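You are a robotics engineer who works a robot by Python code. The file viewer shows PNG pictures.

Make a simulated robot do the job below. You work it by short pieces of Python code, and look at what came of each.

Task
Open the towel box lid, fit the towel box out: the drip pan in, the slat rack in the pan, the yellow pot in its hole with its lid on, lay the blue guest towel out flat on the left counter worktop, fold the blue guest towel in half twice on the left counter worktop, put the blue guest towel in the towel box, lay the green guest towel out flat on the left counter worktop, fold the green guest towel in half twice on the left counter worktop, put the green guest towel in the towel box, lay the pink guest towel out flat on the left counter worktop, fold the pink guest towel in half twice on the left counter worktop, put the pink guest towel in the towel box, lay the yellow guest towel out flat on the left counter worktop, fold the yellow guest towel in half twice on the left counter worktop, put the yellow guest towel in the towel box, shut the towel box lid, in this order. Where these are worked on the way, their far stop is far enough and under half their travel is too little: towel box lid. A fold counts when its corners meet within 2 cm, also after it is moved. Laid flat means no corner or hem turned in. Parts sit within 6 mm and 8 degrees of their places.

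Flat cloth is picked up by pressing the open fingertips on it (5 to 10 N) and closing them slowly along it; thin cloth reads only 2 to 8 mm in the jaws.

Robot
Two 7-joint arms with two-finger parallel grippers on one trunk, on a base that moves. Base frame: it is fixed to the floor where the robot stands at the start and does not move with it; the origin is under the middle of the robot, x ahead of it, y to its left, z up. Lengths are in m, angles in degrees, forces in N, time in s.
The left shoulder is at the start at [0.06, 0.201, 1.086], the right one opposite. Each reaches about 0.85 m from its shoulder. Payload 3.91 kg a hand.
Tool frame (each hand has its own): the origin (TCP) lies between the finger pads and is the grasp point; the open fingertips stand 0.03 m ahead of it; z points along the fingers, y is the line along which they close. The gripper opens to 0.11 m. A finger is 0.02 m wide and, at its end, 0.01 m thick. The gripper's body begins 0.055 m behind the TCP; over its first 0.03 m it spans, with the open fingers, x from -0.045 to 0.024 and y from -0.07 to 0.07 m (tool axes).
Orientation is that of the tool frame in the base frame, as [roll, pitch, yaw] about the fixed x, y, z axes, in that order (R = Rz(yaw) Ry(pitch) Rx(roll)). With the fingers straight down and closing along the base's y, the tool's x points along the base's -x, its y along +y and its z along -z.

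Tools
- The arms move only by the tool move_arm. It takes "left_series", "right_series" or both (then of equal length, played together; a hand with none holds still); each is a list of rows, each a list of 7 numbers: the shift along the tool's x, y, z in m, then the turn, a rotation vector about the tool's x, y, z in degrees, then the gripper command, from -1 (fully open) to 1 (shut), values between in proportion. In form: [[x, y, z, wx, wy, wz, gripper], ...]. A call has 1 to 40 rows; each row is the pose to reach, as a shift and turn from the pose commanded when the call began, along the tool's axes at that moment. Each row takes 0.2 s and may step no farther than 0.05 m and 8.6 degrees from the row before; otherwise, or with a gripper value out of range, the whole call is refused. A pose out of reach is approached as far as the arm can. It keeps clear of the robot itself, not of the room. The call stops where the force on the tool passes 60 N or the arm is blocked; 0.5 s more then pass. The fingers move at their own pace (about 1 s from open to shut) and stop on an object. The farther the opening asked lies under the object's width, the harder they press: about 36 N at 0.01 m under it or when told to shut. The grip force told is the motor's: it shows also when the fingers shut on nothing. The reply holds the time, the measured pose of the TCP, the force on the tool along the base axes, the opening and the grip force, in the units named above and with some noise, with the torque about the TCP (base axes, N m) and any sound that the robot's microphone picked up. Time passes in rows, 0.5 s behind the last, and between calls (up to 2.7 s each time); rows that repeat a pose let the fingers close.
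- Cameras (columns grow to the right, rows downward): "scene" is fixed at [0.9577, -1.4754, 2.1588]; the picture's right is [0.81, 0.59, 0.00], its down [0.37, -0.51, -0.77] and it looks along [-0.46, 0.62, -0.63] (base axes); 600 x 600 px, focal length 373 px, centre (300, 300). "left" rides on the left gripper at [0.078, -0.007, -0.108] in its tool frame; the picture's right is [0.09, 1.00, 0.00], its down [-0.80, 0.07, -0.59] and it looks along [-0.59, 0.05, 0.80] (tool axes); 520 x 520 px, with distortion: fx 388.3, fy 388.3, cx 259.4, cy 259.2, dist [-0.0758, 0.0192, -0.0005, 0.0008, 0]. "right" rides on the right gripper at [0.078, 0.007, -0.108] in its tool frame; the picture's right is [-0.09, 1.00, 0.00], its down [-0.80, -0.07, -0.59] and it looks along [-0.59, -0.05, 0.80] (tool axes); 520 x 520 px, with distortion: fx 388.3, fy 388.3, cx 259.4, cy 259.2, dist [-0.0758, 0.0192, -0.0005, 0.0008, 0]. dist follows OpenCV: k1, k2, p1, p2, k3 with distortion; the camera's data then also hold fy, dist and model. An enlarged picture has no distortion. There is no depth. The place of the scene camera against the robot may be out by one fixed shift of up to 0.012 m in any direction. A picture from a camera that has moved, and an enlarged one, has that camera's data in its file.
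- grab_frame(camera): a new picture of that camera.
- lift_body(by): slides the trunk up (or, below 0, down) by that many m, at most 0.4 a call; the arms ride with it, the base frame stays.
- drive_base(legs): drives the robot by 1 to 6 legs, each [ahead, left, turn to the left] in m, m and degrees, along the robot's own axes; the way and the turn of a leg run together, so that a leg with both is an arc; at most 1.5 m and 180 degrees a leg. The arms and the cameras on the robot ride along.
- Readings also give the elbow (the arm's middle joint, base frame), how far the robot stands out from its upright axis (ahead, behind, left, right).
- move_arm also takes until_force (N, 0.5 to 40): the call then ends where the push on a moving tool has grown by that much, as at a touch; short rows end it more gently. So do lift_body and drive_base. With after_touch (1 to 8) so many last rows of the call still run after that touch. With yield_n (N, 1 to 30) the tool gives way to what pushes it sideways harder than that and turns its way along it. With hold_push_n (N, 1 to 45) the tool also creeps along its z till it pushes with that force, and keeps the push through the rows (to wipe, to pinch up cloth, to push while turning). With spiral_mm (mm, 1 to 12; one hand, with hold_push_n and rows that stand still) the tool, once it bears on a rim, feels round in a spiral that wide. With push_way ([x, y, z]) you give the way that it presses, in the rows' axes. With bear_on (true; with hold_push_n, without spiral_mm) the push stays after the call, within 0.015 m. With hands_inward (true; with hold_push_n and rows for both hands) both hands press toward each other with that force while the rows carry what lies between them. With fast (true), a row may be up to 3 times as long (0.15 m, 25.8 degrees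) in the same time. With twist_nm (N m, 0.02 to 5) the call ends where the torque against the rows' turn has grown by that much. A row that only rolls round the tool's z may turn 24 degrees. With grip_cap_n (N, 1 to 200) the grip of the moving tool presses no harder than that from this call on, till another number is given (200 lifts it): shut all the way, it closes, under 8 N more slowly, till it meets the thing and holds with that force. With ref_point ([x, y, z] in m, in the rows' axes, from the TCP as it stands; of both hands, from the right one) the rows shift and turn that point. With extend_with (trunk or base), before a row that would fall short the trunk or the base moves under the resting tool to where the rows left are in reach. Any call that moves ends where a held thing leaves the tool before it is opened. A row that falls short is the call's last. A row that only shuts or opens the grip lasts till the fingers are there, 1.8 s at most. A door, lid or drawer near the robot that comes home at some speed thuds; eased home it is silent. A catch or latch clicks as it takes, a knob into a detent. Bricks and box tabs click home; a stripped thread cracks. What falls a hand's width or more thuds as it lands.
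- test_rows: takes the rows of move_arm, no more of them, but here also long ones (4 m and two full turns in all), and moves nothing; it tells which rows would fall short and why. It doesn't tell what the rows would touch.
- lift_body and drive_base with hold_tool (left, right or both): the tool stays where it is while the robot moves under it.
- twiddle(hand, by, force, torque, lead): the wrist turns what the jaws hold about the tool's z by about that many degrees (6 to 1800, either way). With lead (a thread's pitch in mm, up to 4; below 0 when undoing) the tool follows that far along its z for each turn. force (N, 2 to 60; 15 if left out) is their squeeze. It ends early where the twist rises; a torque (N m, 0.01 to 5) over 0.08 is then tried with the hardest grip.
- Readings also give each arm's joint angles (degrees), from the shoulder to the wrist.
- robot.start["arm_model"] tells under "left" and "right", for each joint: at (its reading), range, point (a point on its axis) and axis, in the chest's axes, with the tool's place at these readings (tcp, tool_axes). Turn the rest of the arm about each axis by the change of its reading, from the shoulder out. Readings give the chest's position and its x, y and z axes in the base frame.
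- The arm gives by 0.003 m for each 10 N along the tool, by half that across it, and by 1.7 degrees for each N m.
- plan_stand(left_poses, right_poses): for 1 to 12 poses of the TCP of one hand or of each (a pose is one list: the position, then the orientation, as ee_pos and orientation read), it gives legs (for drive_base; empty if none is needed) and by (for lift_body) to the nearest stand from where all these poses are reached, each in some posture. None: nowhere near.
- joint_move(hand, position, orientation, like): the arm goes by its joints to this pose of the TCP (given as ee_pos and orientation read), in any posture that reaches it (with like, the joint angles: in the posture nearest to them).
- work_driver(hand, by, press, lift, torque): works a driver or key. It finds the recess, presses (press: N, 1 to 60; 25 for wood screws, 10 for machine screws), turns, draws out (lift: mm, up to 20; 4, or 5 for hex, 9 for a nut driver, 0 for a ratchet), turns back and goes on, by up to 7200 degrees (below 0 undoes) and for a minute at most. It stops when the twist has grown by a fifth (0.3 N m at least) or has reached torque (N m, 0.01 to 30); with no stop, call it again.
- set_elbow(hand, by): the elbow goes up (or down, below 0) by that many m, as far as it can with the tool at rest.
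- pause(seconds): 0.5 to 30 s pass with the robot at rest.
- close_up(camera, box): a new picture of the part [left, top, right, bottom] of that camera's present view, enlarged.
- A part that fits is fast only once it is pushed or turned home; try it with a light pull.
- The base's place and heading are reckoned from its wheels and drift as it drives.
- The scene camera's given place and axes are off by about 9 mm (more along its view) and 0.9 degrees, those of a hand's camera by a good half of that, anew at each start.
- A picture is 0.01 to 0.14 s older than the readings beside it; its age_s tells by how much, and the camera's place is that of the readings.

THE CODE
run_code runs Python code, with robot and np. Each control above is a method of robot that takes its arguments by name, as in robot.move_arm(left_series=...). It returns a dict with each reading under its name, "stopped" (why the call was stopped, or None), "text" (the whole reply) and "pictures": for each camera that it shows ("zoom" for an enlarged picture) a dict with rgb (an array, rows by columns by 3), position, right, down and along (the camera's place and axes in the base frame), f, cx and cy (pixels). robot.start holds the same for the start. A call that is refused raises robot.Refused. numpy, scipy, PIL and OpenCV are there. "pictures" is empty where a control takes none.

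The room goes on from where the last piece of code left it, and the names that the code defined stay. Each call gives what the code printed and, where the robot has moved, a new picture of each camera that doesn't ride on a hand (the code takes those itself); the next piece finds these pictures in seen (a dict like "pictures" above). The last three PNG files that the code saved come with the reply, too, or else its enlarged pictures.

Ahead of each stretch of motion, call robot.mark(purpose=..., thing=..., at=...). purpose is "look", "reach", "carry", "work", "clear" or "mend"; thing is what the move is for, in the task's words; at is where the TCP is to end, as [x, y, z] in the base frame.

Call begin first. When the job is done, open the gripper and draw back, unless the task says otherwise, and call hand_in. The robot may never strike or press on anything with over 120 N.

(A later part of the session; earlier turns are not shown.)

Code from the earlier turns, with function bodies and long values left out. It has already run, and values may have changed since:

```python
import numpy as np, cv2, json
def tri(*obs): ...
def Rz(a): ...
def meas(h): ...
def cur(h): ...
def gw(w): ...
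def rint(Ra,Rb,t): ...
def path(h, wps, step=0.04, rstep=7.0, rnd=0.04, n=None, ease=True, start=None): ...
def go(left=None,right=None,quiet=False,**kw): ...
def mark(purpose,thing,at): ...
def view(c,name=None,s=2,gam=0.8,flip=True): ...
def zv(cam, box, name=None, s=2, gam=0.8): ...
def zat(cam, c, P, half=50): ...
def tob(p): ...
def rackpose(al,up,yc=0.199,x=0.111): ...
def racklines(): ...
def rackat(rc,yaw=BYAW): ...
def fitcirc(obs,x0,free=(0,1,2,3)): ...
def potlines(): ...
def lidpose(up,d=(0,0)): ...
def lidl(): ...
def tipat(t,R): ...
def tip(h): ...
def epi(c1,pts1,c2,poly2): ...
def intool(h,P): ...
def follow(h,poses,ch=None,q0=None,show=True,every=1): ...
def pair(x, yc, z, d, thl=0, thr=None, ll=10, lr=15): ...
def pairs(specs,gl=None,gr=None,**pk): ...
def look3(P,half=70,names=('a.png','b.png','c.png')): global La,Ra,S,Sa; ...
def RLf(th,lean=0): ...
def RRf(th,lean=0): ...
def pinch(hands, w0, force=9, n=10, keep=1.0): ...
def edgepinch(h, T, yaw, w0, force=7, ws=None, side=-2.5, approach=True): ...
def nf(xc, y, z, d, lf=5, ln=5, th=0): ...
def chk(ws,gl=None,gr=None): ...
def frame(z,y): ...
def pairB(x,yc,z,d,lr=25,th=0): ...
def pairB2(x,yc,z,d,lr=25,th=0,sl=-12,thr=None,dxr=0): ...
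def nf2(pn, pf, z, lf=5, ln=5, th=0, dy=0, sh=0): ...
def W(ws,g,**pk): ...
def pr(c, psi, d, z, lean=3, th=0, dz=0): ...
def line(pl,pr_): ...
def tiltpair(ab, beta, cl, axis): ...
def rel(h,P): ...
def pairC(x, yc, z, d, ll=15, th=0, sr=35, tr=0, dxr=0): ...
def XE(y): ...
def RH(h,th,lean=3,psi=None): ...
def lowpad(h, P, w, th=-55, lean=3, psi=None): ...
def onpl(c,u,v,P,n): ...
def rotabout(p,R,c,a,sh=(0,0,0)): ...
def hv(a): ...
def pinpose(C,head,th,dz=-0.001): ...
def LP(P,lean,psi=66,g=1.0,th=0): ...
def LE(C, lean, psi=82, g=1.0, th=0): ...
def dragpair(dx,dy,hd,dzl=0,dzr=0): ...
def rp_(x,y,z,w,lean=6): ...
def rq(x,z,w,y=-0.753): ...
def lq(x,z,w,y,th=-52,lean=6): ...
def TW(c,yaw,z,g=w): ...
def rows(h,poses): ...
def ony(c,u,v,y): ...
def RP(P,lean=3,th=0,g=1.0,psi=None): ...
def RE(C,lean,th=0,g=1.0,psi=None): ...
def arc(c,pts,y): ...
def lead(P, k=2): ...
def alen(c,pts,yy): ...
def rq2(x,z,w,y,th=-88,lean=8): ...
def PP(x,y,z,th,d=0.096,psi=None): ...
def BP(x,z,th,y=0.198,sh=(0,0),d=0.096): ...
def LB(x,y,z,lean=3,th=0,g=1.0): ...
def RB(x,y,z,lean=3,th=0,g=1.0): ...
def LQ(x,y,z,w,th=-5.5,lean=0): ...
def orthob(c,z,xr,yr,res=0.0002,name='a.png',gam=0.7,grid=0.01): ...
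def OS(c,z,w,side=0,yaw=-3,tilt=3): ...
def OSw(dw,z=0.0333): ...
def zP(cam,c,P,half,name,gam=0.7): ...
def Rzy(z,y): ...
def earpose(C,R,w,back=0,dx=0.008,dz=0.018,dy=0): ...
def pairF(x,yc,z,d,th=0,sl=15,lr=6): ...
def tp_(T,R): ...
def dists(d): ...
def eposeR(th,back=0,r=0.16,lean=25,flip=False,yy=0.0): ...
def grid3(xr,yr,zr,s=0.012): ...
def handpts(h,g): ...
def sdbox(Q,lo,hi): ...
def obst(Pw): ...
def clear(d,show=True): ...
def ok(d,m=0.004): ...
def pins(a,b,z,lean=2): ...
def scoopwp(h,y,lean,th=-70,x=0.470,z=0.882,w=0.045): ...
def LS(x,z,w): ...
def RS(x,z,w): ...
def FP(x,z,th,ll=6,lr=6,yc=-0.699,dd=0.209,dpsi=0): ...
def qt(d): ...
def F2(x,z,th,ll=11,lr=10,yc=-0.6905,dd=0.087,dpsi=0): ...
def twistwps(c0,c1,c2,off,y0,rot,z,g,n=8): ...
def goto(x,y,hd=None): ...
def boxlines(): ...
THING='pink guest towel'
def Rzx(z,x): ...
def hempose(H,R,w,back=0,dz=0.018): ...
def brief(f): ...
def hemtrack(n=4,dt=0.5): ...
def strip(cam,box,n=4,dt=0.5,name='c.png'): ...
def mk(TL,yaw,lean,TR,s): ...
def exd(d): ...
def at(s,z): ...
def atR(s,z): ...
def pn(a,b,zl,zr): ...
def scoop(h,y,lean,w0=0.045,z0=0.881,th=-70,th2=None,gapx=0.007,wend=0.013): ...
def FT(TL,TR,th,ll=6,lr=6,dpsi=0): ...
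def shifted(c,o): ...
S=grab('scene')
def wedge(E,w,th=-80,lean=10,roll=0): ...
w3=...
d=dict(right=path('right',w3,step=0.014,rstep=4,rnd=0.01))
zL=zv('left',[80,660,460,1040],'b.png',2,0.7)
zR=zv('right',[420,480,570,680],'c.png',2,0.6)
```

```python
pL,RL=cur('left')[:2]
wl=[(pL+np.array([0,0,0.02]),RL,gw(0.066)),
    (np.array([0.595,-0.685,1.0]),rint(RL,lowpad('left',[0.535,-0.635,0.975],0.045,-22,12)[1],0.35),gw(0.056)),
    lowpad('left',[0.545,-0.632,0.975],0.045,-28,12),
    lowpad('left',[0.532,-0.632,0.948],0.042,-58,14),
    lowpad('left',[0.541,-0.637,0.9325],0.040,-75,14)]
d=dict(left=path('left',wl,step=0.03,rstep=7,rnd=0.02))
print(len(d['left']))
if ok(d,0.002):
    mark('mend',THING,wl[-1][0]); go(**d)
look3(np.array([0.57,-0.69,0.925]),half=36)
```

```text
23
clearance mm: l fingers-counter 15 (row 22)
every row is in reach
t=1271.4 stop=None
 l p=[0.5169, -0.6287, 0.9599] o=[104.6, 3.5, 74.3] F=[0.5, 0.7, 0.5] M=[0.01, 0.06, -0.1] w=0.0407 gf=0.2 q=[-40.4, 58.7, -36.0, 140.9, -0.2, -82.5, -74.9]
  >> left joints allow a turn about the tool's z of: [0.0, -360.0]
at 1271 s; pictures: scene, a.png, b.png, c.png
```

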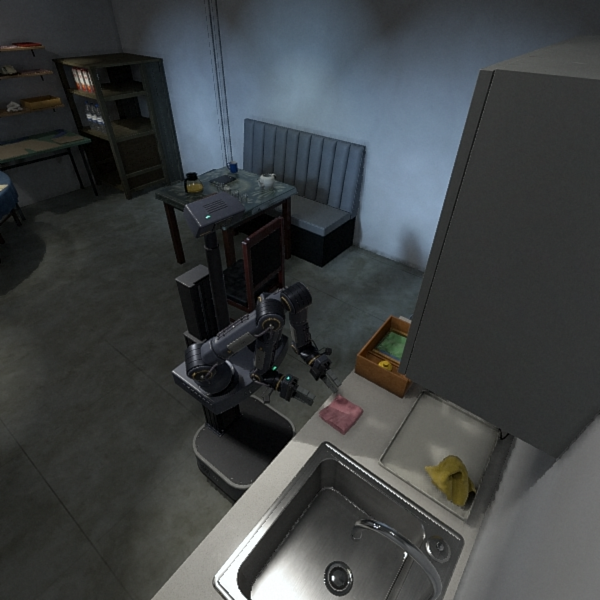

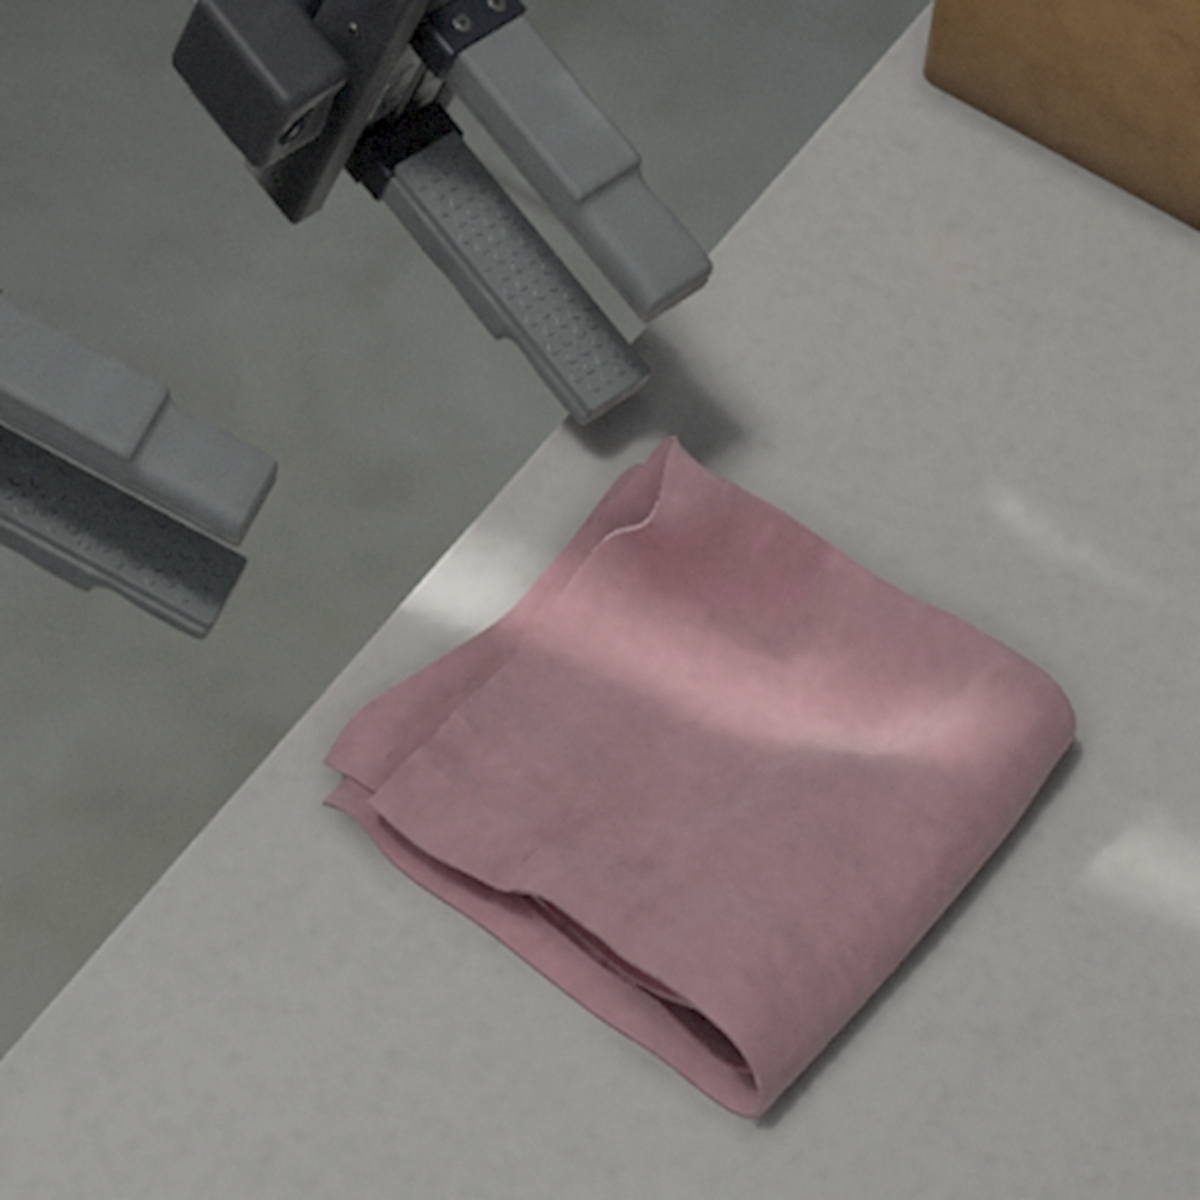

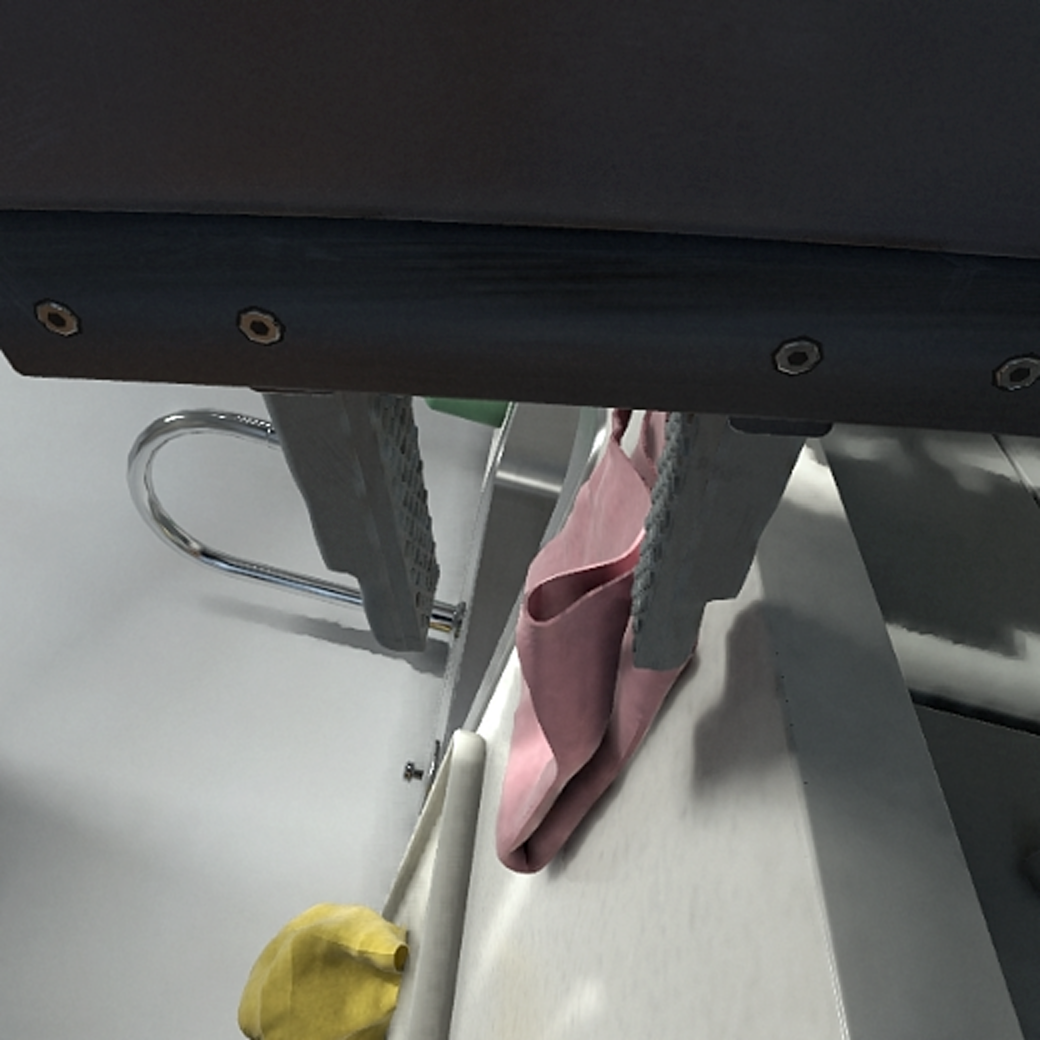

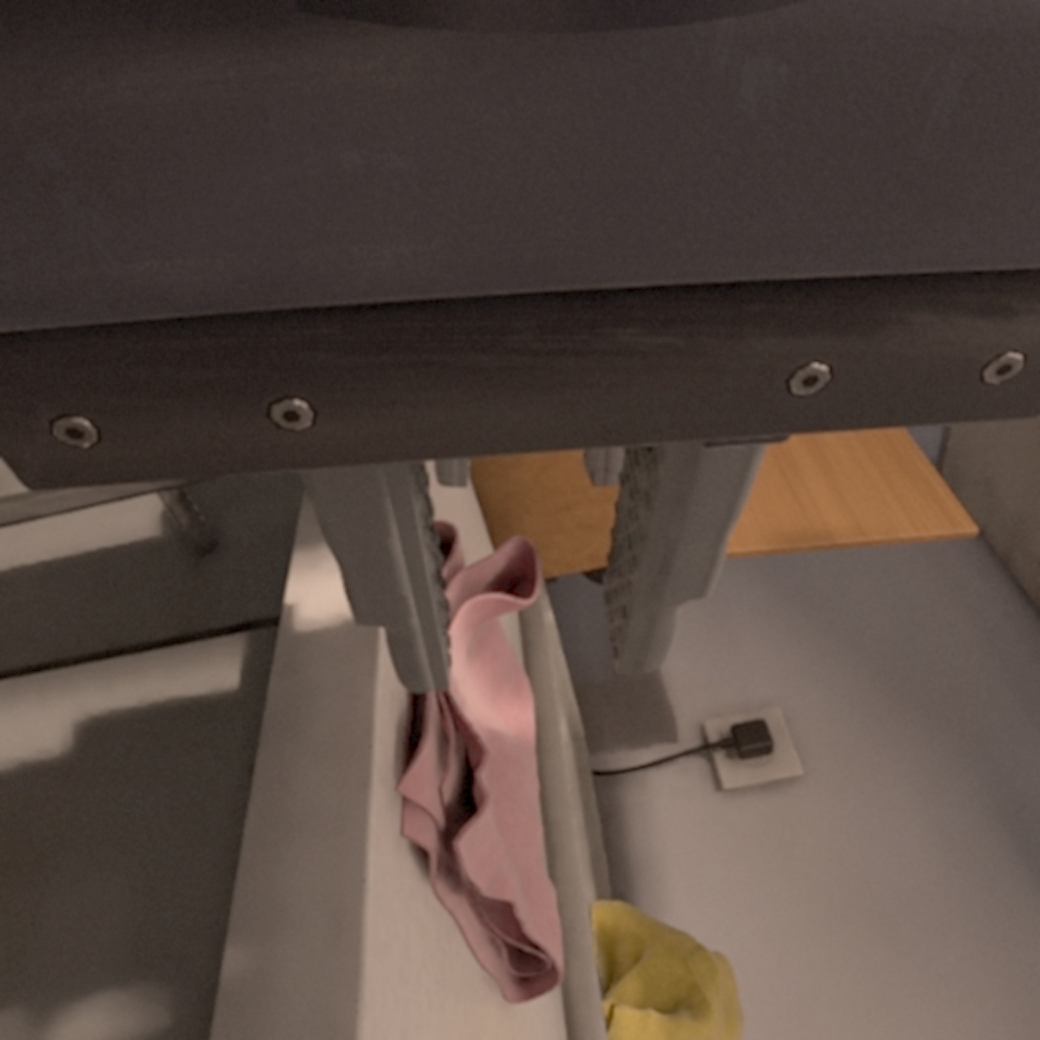

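```python
zL=zv('left',[470,520,730,800],'b.png',2,0.7)
zR=zv('right',[410,440,600,680],'c.png',2,0.6)
```

```text
at 1271 s; pictures: b.png, c.png
```

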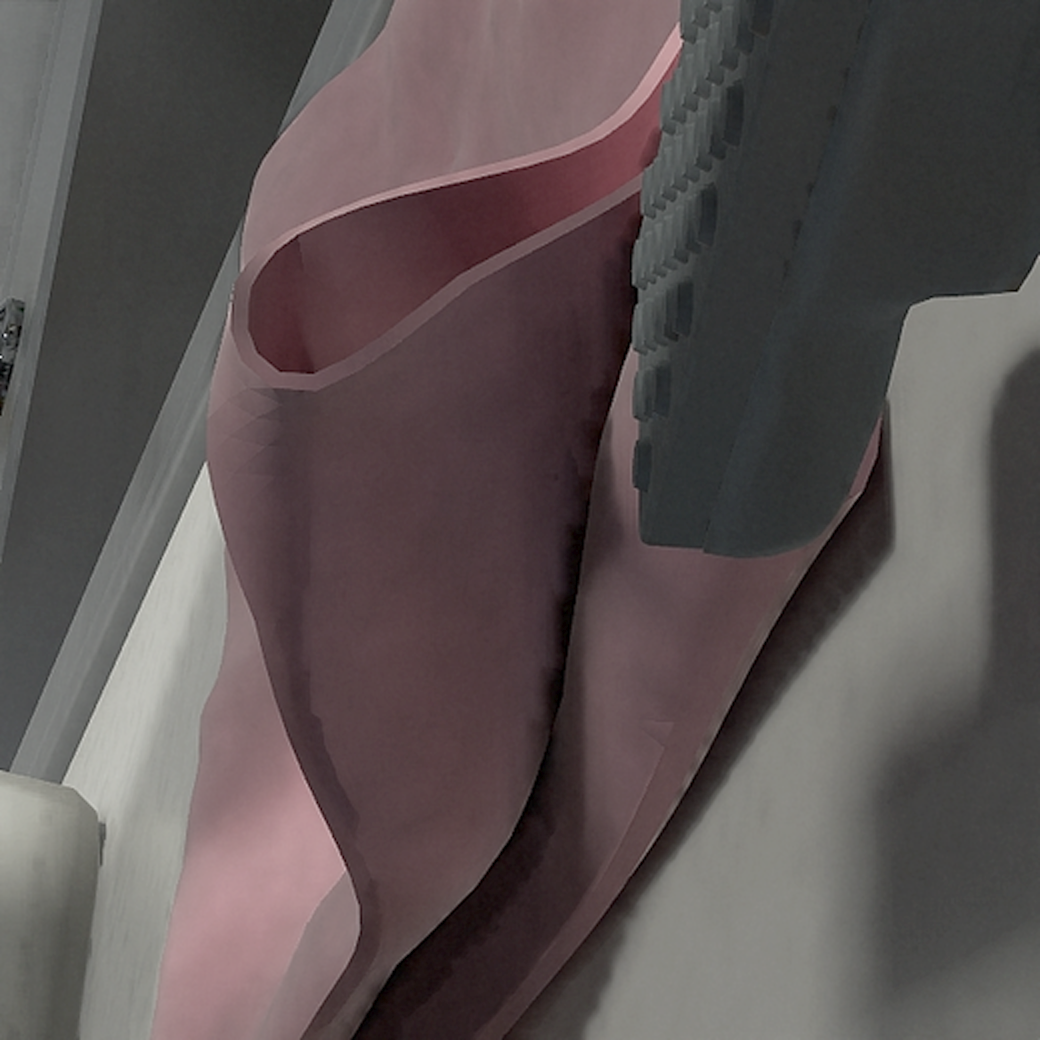

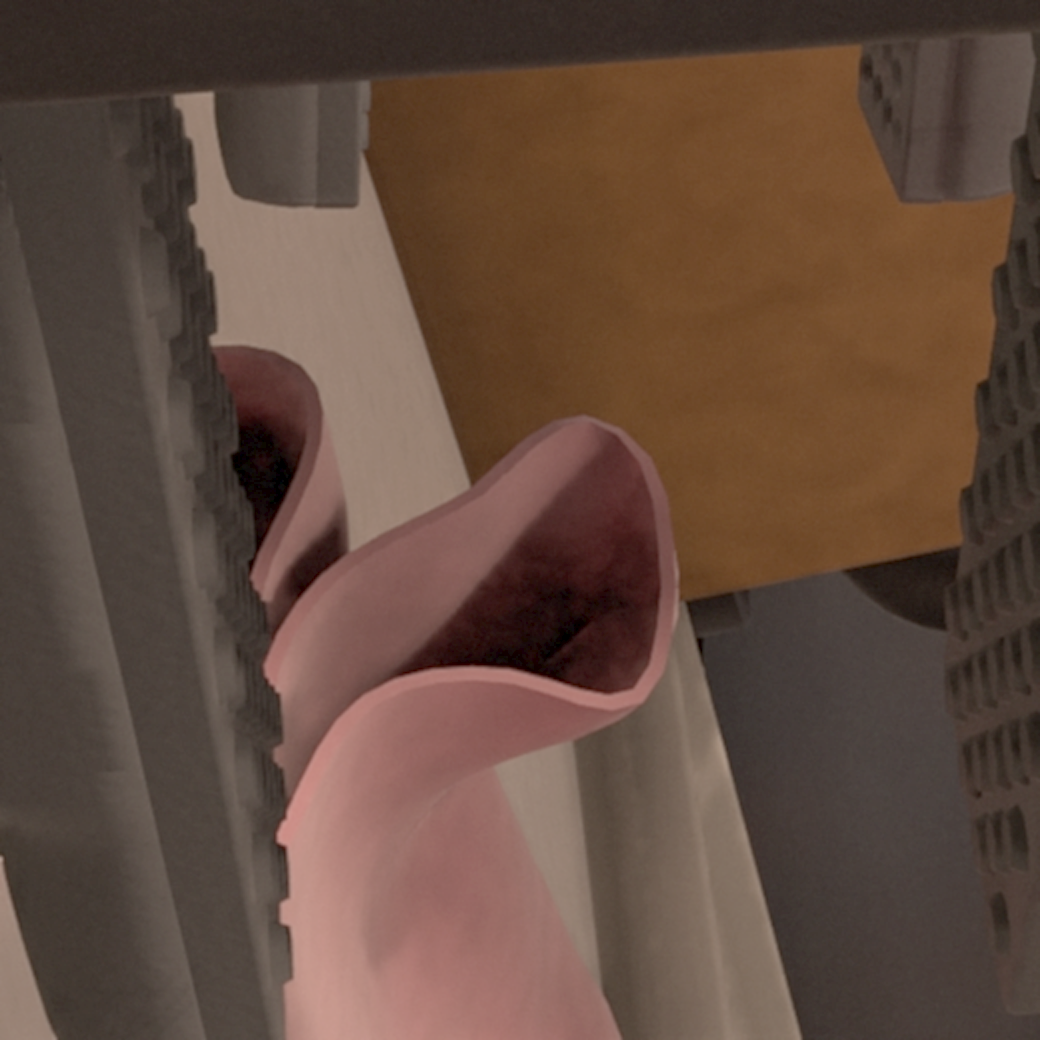

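```python
print('upF',tri((zL,300,382),(zR,582,420)))
print('L3');epi(zL,[(340,368),(400,333),(470,278),(550,236),(635,186)],zR,[(582,420),(550,428),(510,460),(475,492),(410,525),(345,565),(300,610),(270,665)])
print(tip('left'),meas('left')[1])
```

```text
upF (array([ 0.5574, -0.6499,  0.9459]), [0.0012, 0.0012])
L3
(340, 368) [582. 420.] [ 0.5563 -0.6507  0.9449] [0.0, 0.0]
(400, 333) [542. 435.] [ 0.5544 -0.6532  0.9417] [0.0, 0.0]
(470, 278) [491. 478.] [ 0.5528 -0.6582  0.9376] [0.0, 0.0]
(550, 236) [428. 516.] [ 0.5511 -0.6623  0.9328] [0.0, 0.0]
(635, 186) [356. 558.] [ 0.549  -0.667   0.9275] [0.0, 0.0]
[ 0.5447 -0.637   0.9524] [[ 0.2701  0.2587  0.9274]
 [ 0.9609 -0.0113 -0.2767]
 [-0.061   0.9659 -0.2516]]
at 1271 s; pictures: none, as the robot has not moved
```

```python
def lroll(P,w,th=-75,lean=14,roll=0,g=None):
    p,R,g0=lowpad('left',np.array(P,float),w,th,lean)
    R2=R@Rz(roll)
    return (np.array(P,float)+w/2*R2[:,1]-0.03*R2[:,2],R2,g0 if g is None else g)
print(lroll([0.541,-0.637,0.9325],0.04)[0],cur('left')[0])
wl=[lroll([0.556,-0.643,0.9355],0.036,-77,12,20),lroll([0.571,-0.649,0.9355],0.034,-78,11,33),lroll([0.5745,-0.654,0.935],0.034,-78,10,36)]
d=dict(left=path('left',wl,step=0.009,rstep=6,rnd=0.008))
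print(len(d['left']))
if ok(d,0.002):
    mark('mend',THING,wl[-1][0]); go(**d)
look3(np.array([0.57,-0.69,0.925]),half=36)
zR=zv('right',[410,440,640,700],'c.png',2,0.6)
```

```text
[ 0.5184 -0.6288  0.9594] [ 0.5184 -0.6288  0.9594]
8
clearance mm: l fingers-counter 13 (row 7)
every row is in reach
t=1273.5 stop=None
 l p=[0.5454, -0.6576, 0.9551] o=[103.9, -33.2, 69.5] F=[0.2, 0.9, 0.7] M=[-0.01, 0.09, -0.12] w=0.0346 gf=0.0 q=[-39.4, 60.5, -27.1, 133.6, 11.2, -80.1, -118.4]
  >> left joints allow a turn about the tool's z of: [0.0, -360.0]
at 1273 s; pictures: scene, a.png, b.png, c.png
```

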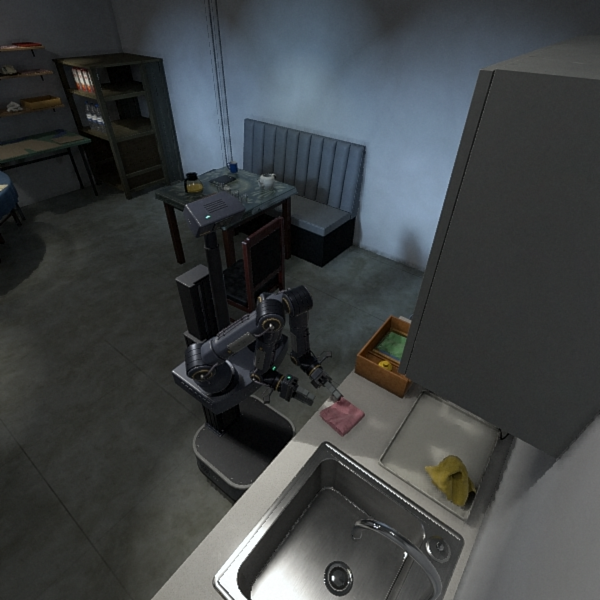

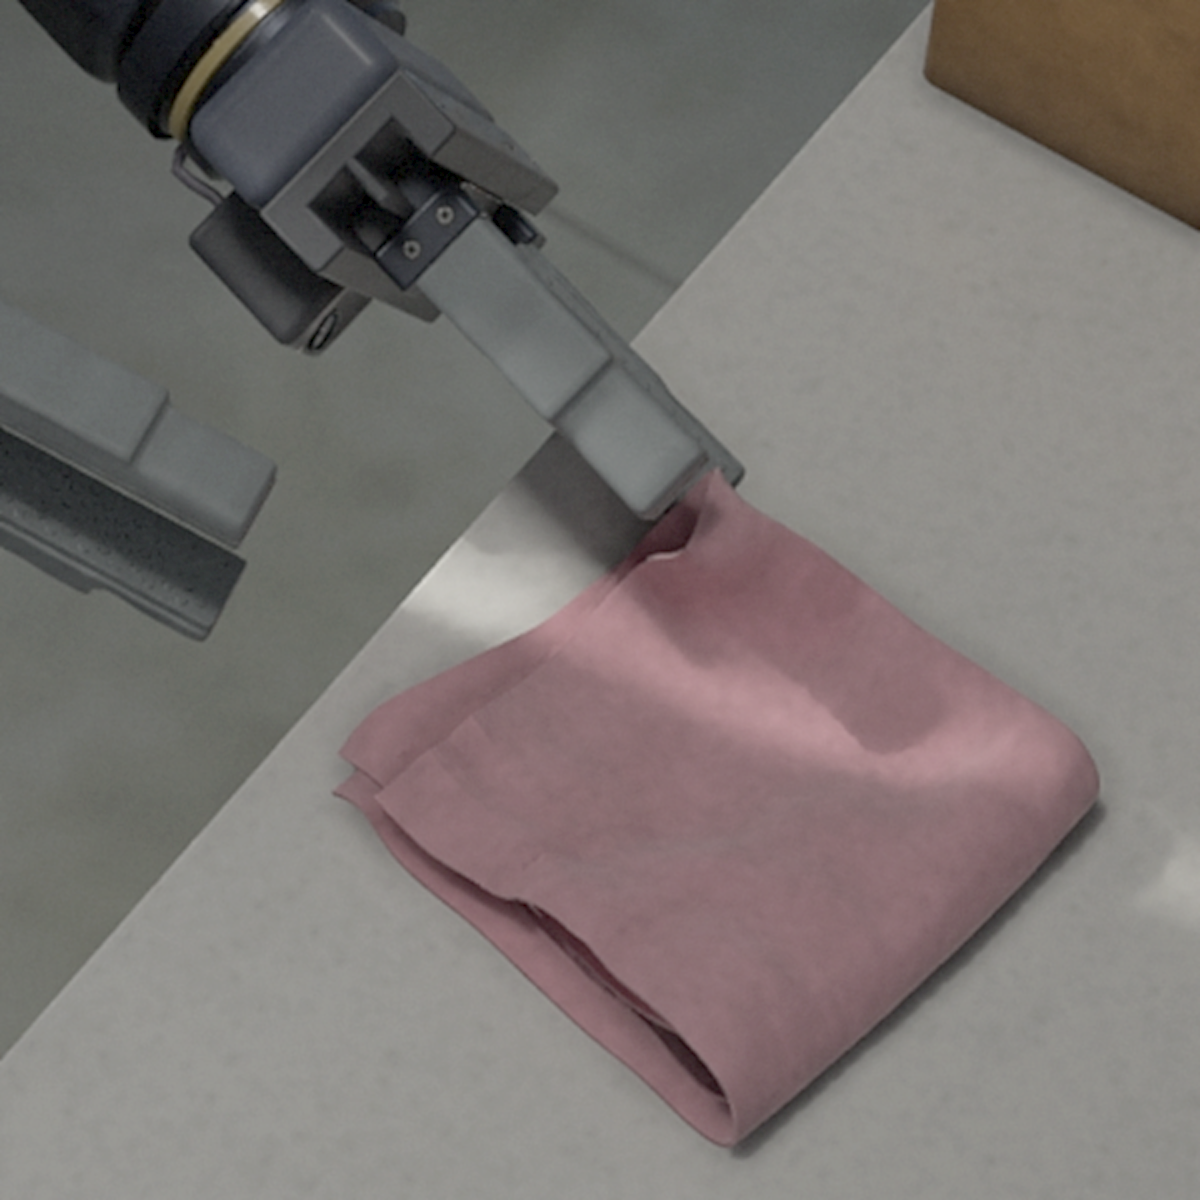

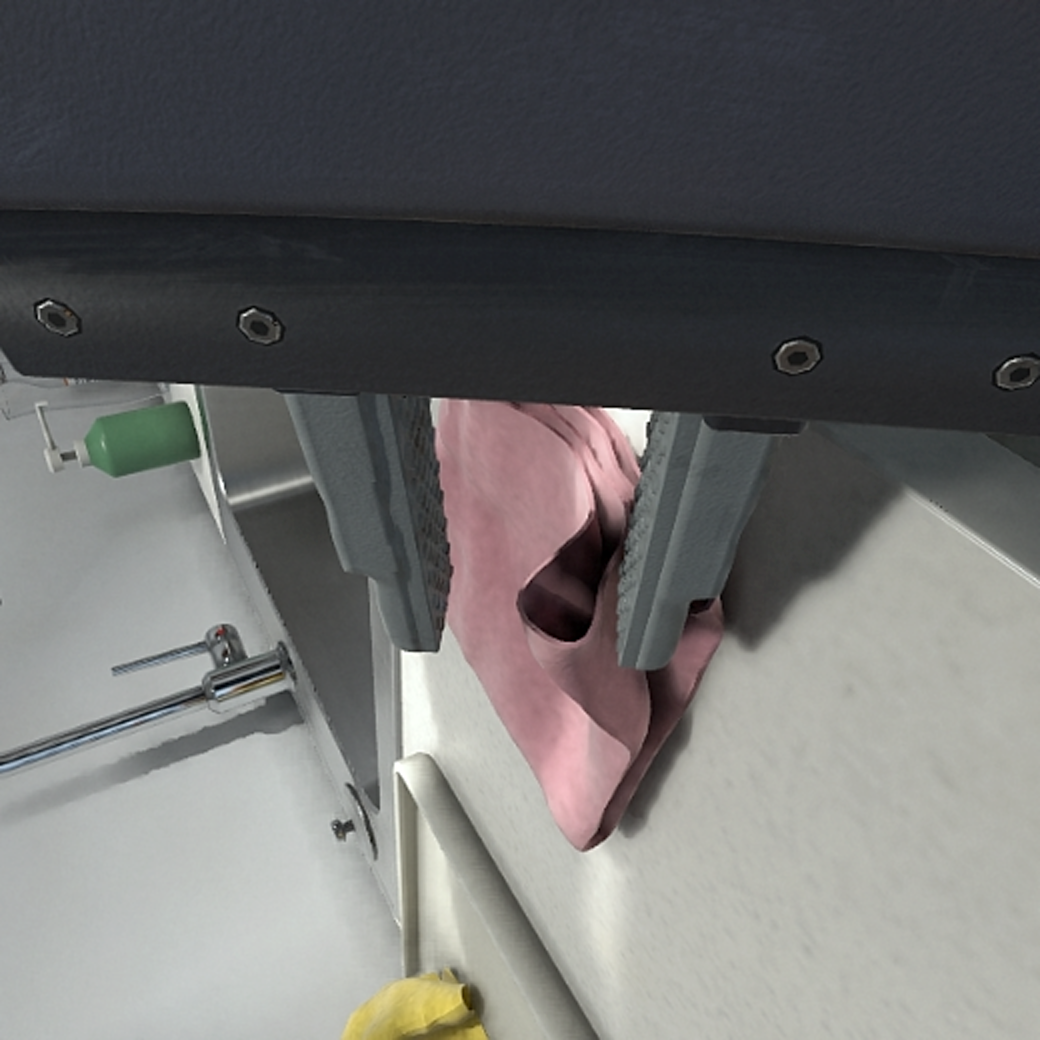

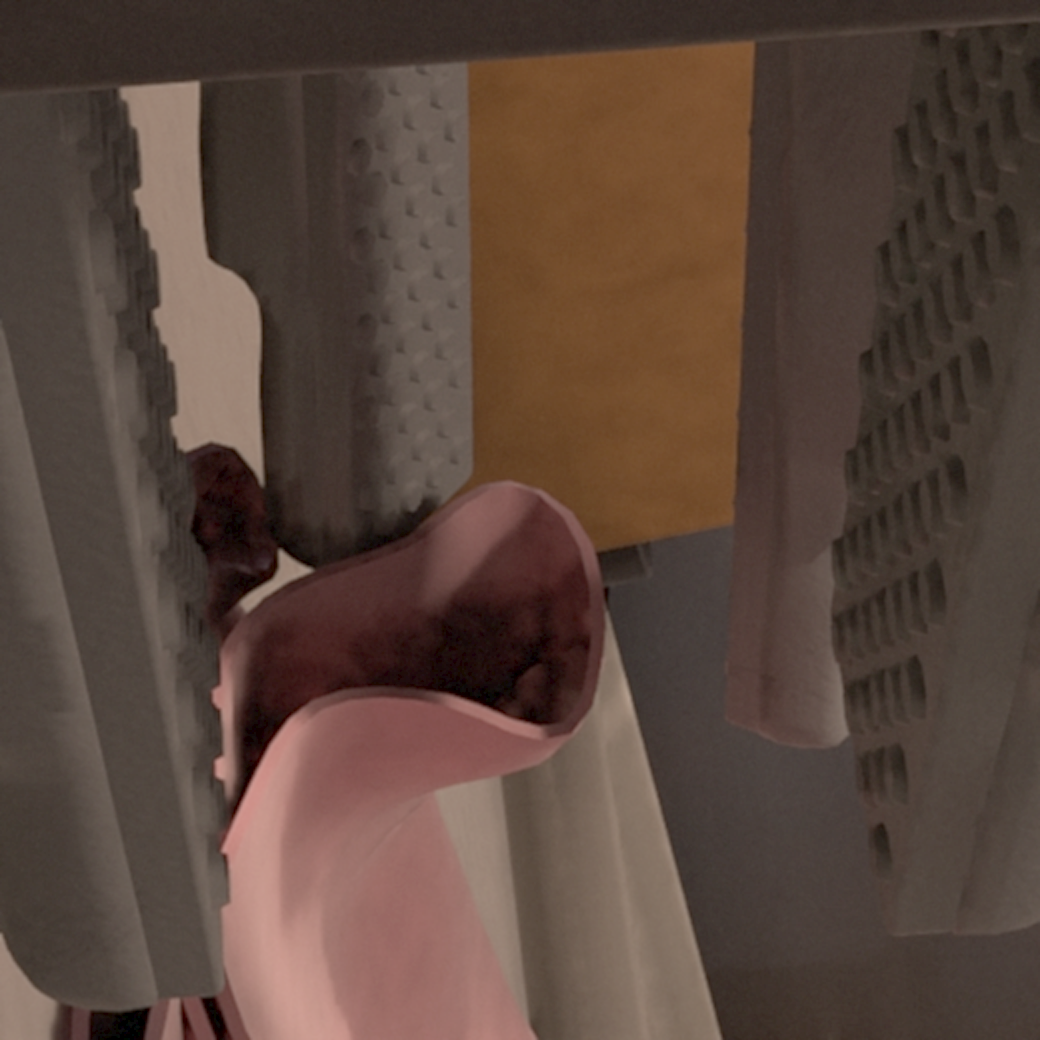

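```python
zL=zv('left',[480,480,740,740],'b.png',2,0.7)
zS=zat('scene',S,np.array([0.575,-0.66,0.935]),16); vS=view(zS,'a.png',2,0.7,flip=False)
```

```text
at 1273 s; pictures: b.png, a.png
```

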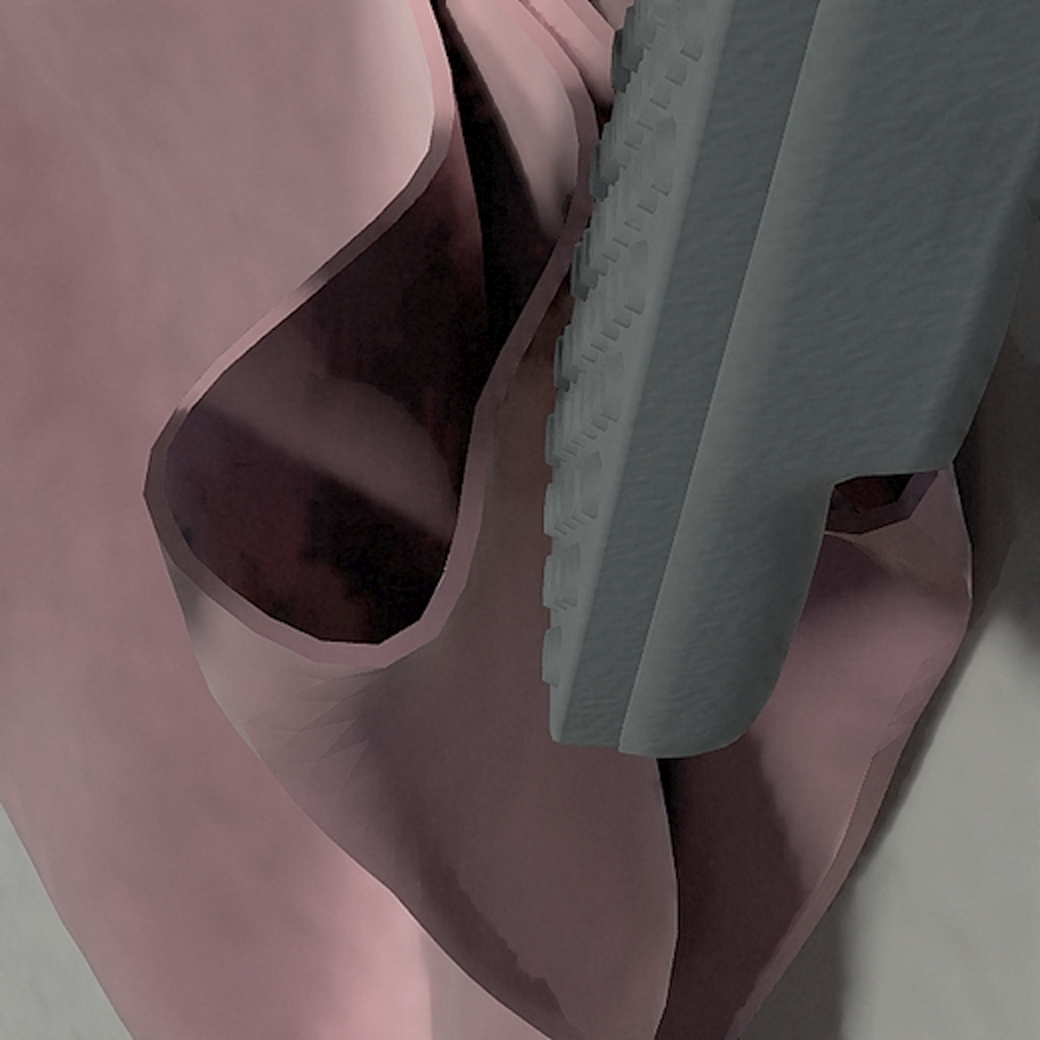

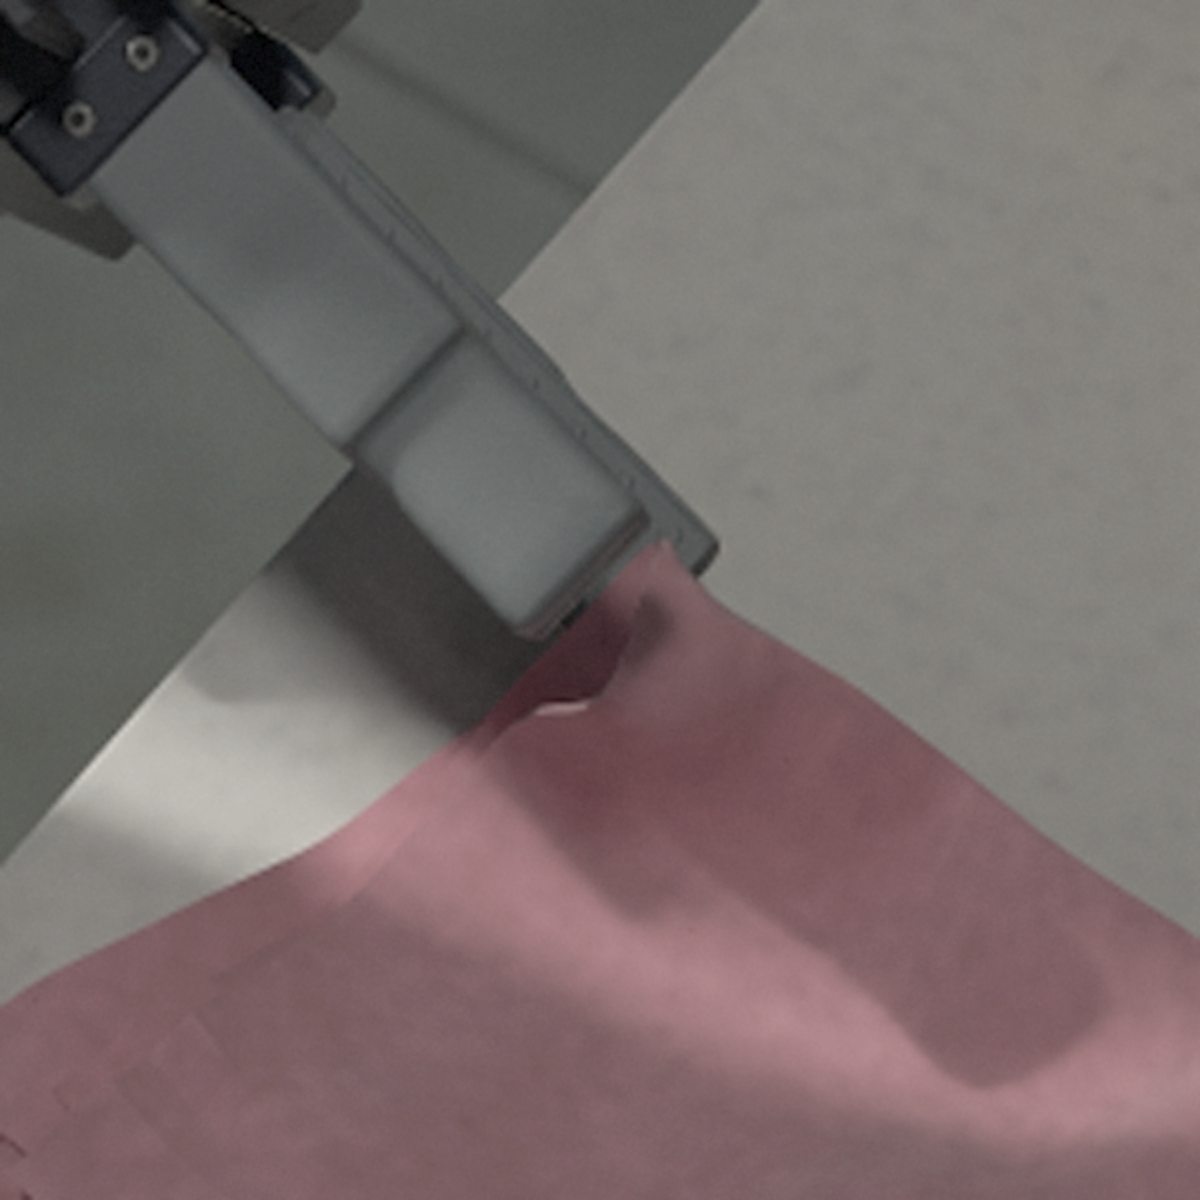

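```python
print('L3');a=epi(zL,[(370,655),(425,630),(455,560),(480,430),(520,330),(570,235),(588,130)],zR,[(540,492),(510,484),(480,490),(450,508),(415,538),(350,558),(300,580),(255,608),(228,640),(226,720)])
for P_ in a: print(rel('left',P_))
print('L4');a=epi(zL,[(300,645),(230,600),(170,530),(155,480),(185,410),(260,325),(340,255),(420,185),(442,130)],zR,[(510,484),(545,495),(580,535),(598,590),(595,670),(575,725),(545,733),(490,713),(440,696),(370,692),(315,703),(275,740),(228,845)])
for P_ in a: print(rel('left',P_))
print(meas('left'))
```

```text
L3
(370, 655) [540. 492.] [ 0.5702 -0.6522  0.9466] [0.0012, 0.0012]
(425, 630) [534. 490.] [ 0.5694 -0.6518  0.9451] [0.0, 0.0]
(455, 560) [506. 485.] [ 0.5667 -0.653   0.9429] [0.0, 0.0]
(480, 430) [457. 504.] [ 0.5631 -0.6572  0.939 ] [0.0, 0.0]
(520, 330) [397. 544.] [ 0.5618 -0.6614  0.9336] [0.0, 0.0]
(570, 235) [334. 565.] [ 0.5595 -0.6644  0.9286] [0.0, 0.0]
(588, 130) [286. 589.] [ 0.5566 -0.6684  0.9249] [0.0, 0.0]
[ 6.9 -9.1 -5.8]
[  6.1 -10.6  -6.3]
[  3.2 -11.7  -8.2]
[ -3.3 -12.7  -9.9]
[ -9.9 -14.6  -9.1]
[-15.7 -17.   -9.7]
[-21.7 -17.8 -10.9]
L4
(300, 645) [587. 556.] [ 0.5735 -0.657   0.9486] [0.0, 0.0]
(230, 600) [596. 642.] [ 0.5769 -0.664   0.948 ] [0.0, 0.0]
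(170, 530) [595. 667.] [ 0.5751 -0.6684  0.9484] [0.0007, 0.0007]
(155, 480) [595. 662.] [ 0.5726 -0.6698  0.9486] [0.0007, 0.0007]
(185, 410) [598. 590.] [ 0.5658 -0.6675  0.9496] [0.0, 0.0]
(260, 325) [557. 509.] [ 0.5584 -0.6643  0.9478] [0.0, 0.0]
(340, 255) [438. 696.] [ 0.5661 -0.6749  0.9352] [0.0, 0.0]
(420, 185) [370. 692.] [ 0.5633 -0.6753  0.93  ] [0.0, 0.0]
(442, 130) [338. 698.] [ 0.5614 -0.6769  0.9277] [0.0, 0.0]
[ 5.2 -4.6 -2. ]
[ 0.3 -0.8  2.9]
[-3.4  2.   2.1]
[-5.1  2.9 -0. ]
[-4.8  2.1 -7.3]
[ -5.4  -1.5 -14.7]
[-18.4  -5.3  -2.4]
[-22.4  -9.4  -4. ]
[-25.5 -10.4  -5. ]
(array([ 0.5454, -0.6576,  0.9551]), array([[ 0.293 ,  0.0389,  0.9553],
       [ 0.7838, -0.582 , -0.2167],
       [ 0.5476,  0.8123, -0.201 ]]))
at 1273 s; pictures: none, as the robot has not moved
```

```python
wl=[lroll([0.5745,-0.648,0.9375],0.034,-78,10,36),lroll([0.587,-0.6505,0.9375],0.034,-78,10,36),lroll([0.588,-0.654,0.937],0.032,-78,10,36)]
d=dict(left=path('left',wl,step=0.006,rstep=6,rnd=0.003))
print(len(d['left']))
if ok(d,0.002):
    mark('mend',THING,wl[-1][0]); go(**d)
look3(np.array([0.57,-0.69,0.925]),half=36)
zL=zv('left',[420,440,740,760],'b.png',2,0.7)
zR=zv('right',[410,440,640,700],'c.png',2,0.6)
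```

```text
6
clearance mm: l body-counter 22 (row 5), l fingers-counter 14 (row 0)
every row is in reach
t=1275.1 stop=None
 l p=[0.5586, -0.6573, 0.9567] o=[104.0, -33.1, 69.8] F=[0.2, 0.9, 0.5] M=[-0.01, 0.06, -0.11] w=0.0317 gf=0.0 q=[-39.0, 60.0, -27.8, 131.4, 10.6, -77.5, -118.5]
  >> left joints allow a turn about the tool's z of: [0.0, -360.0]
at 1275 s; pictures: scene, a.png, b.png, c.png
```

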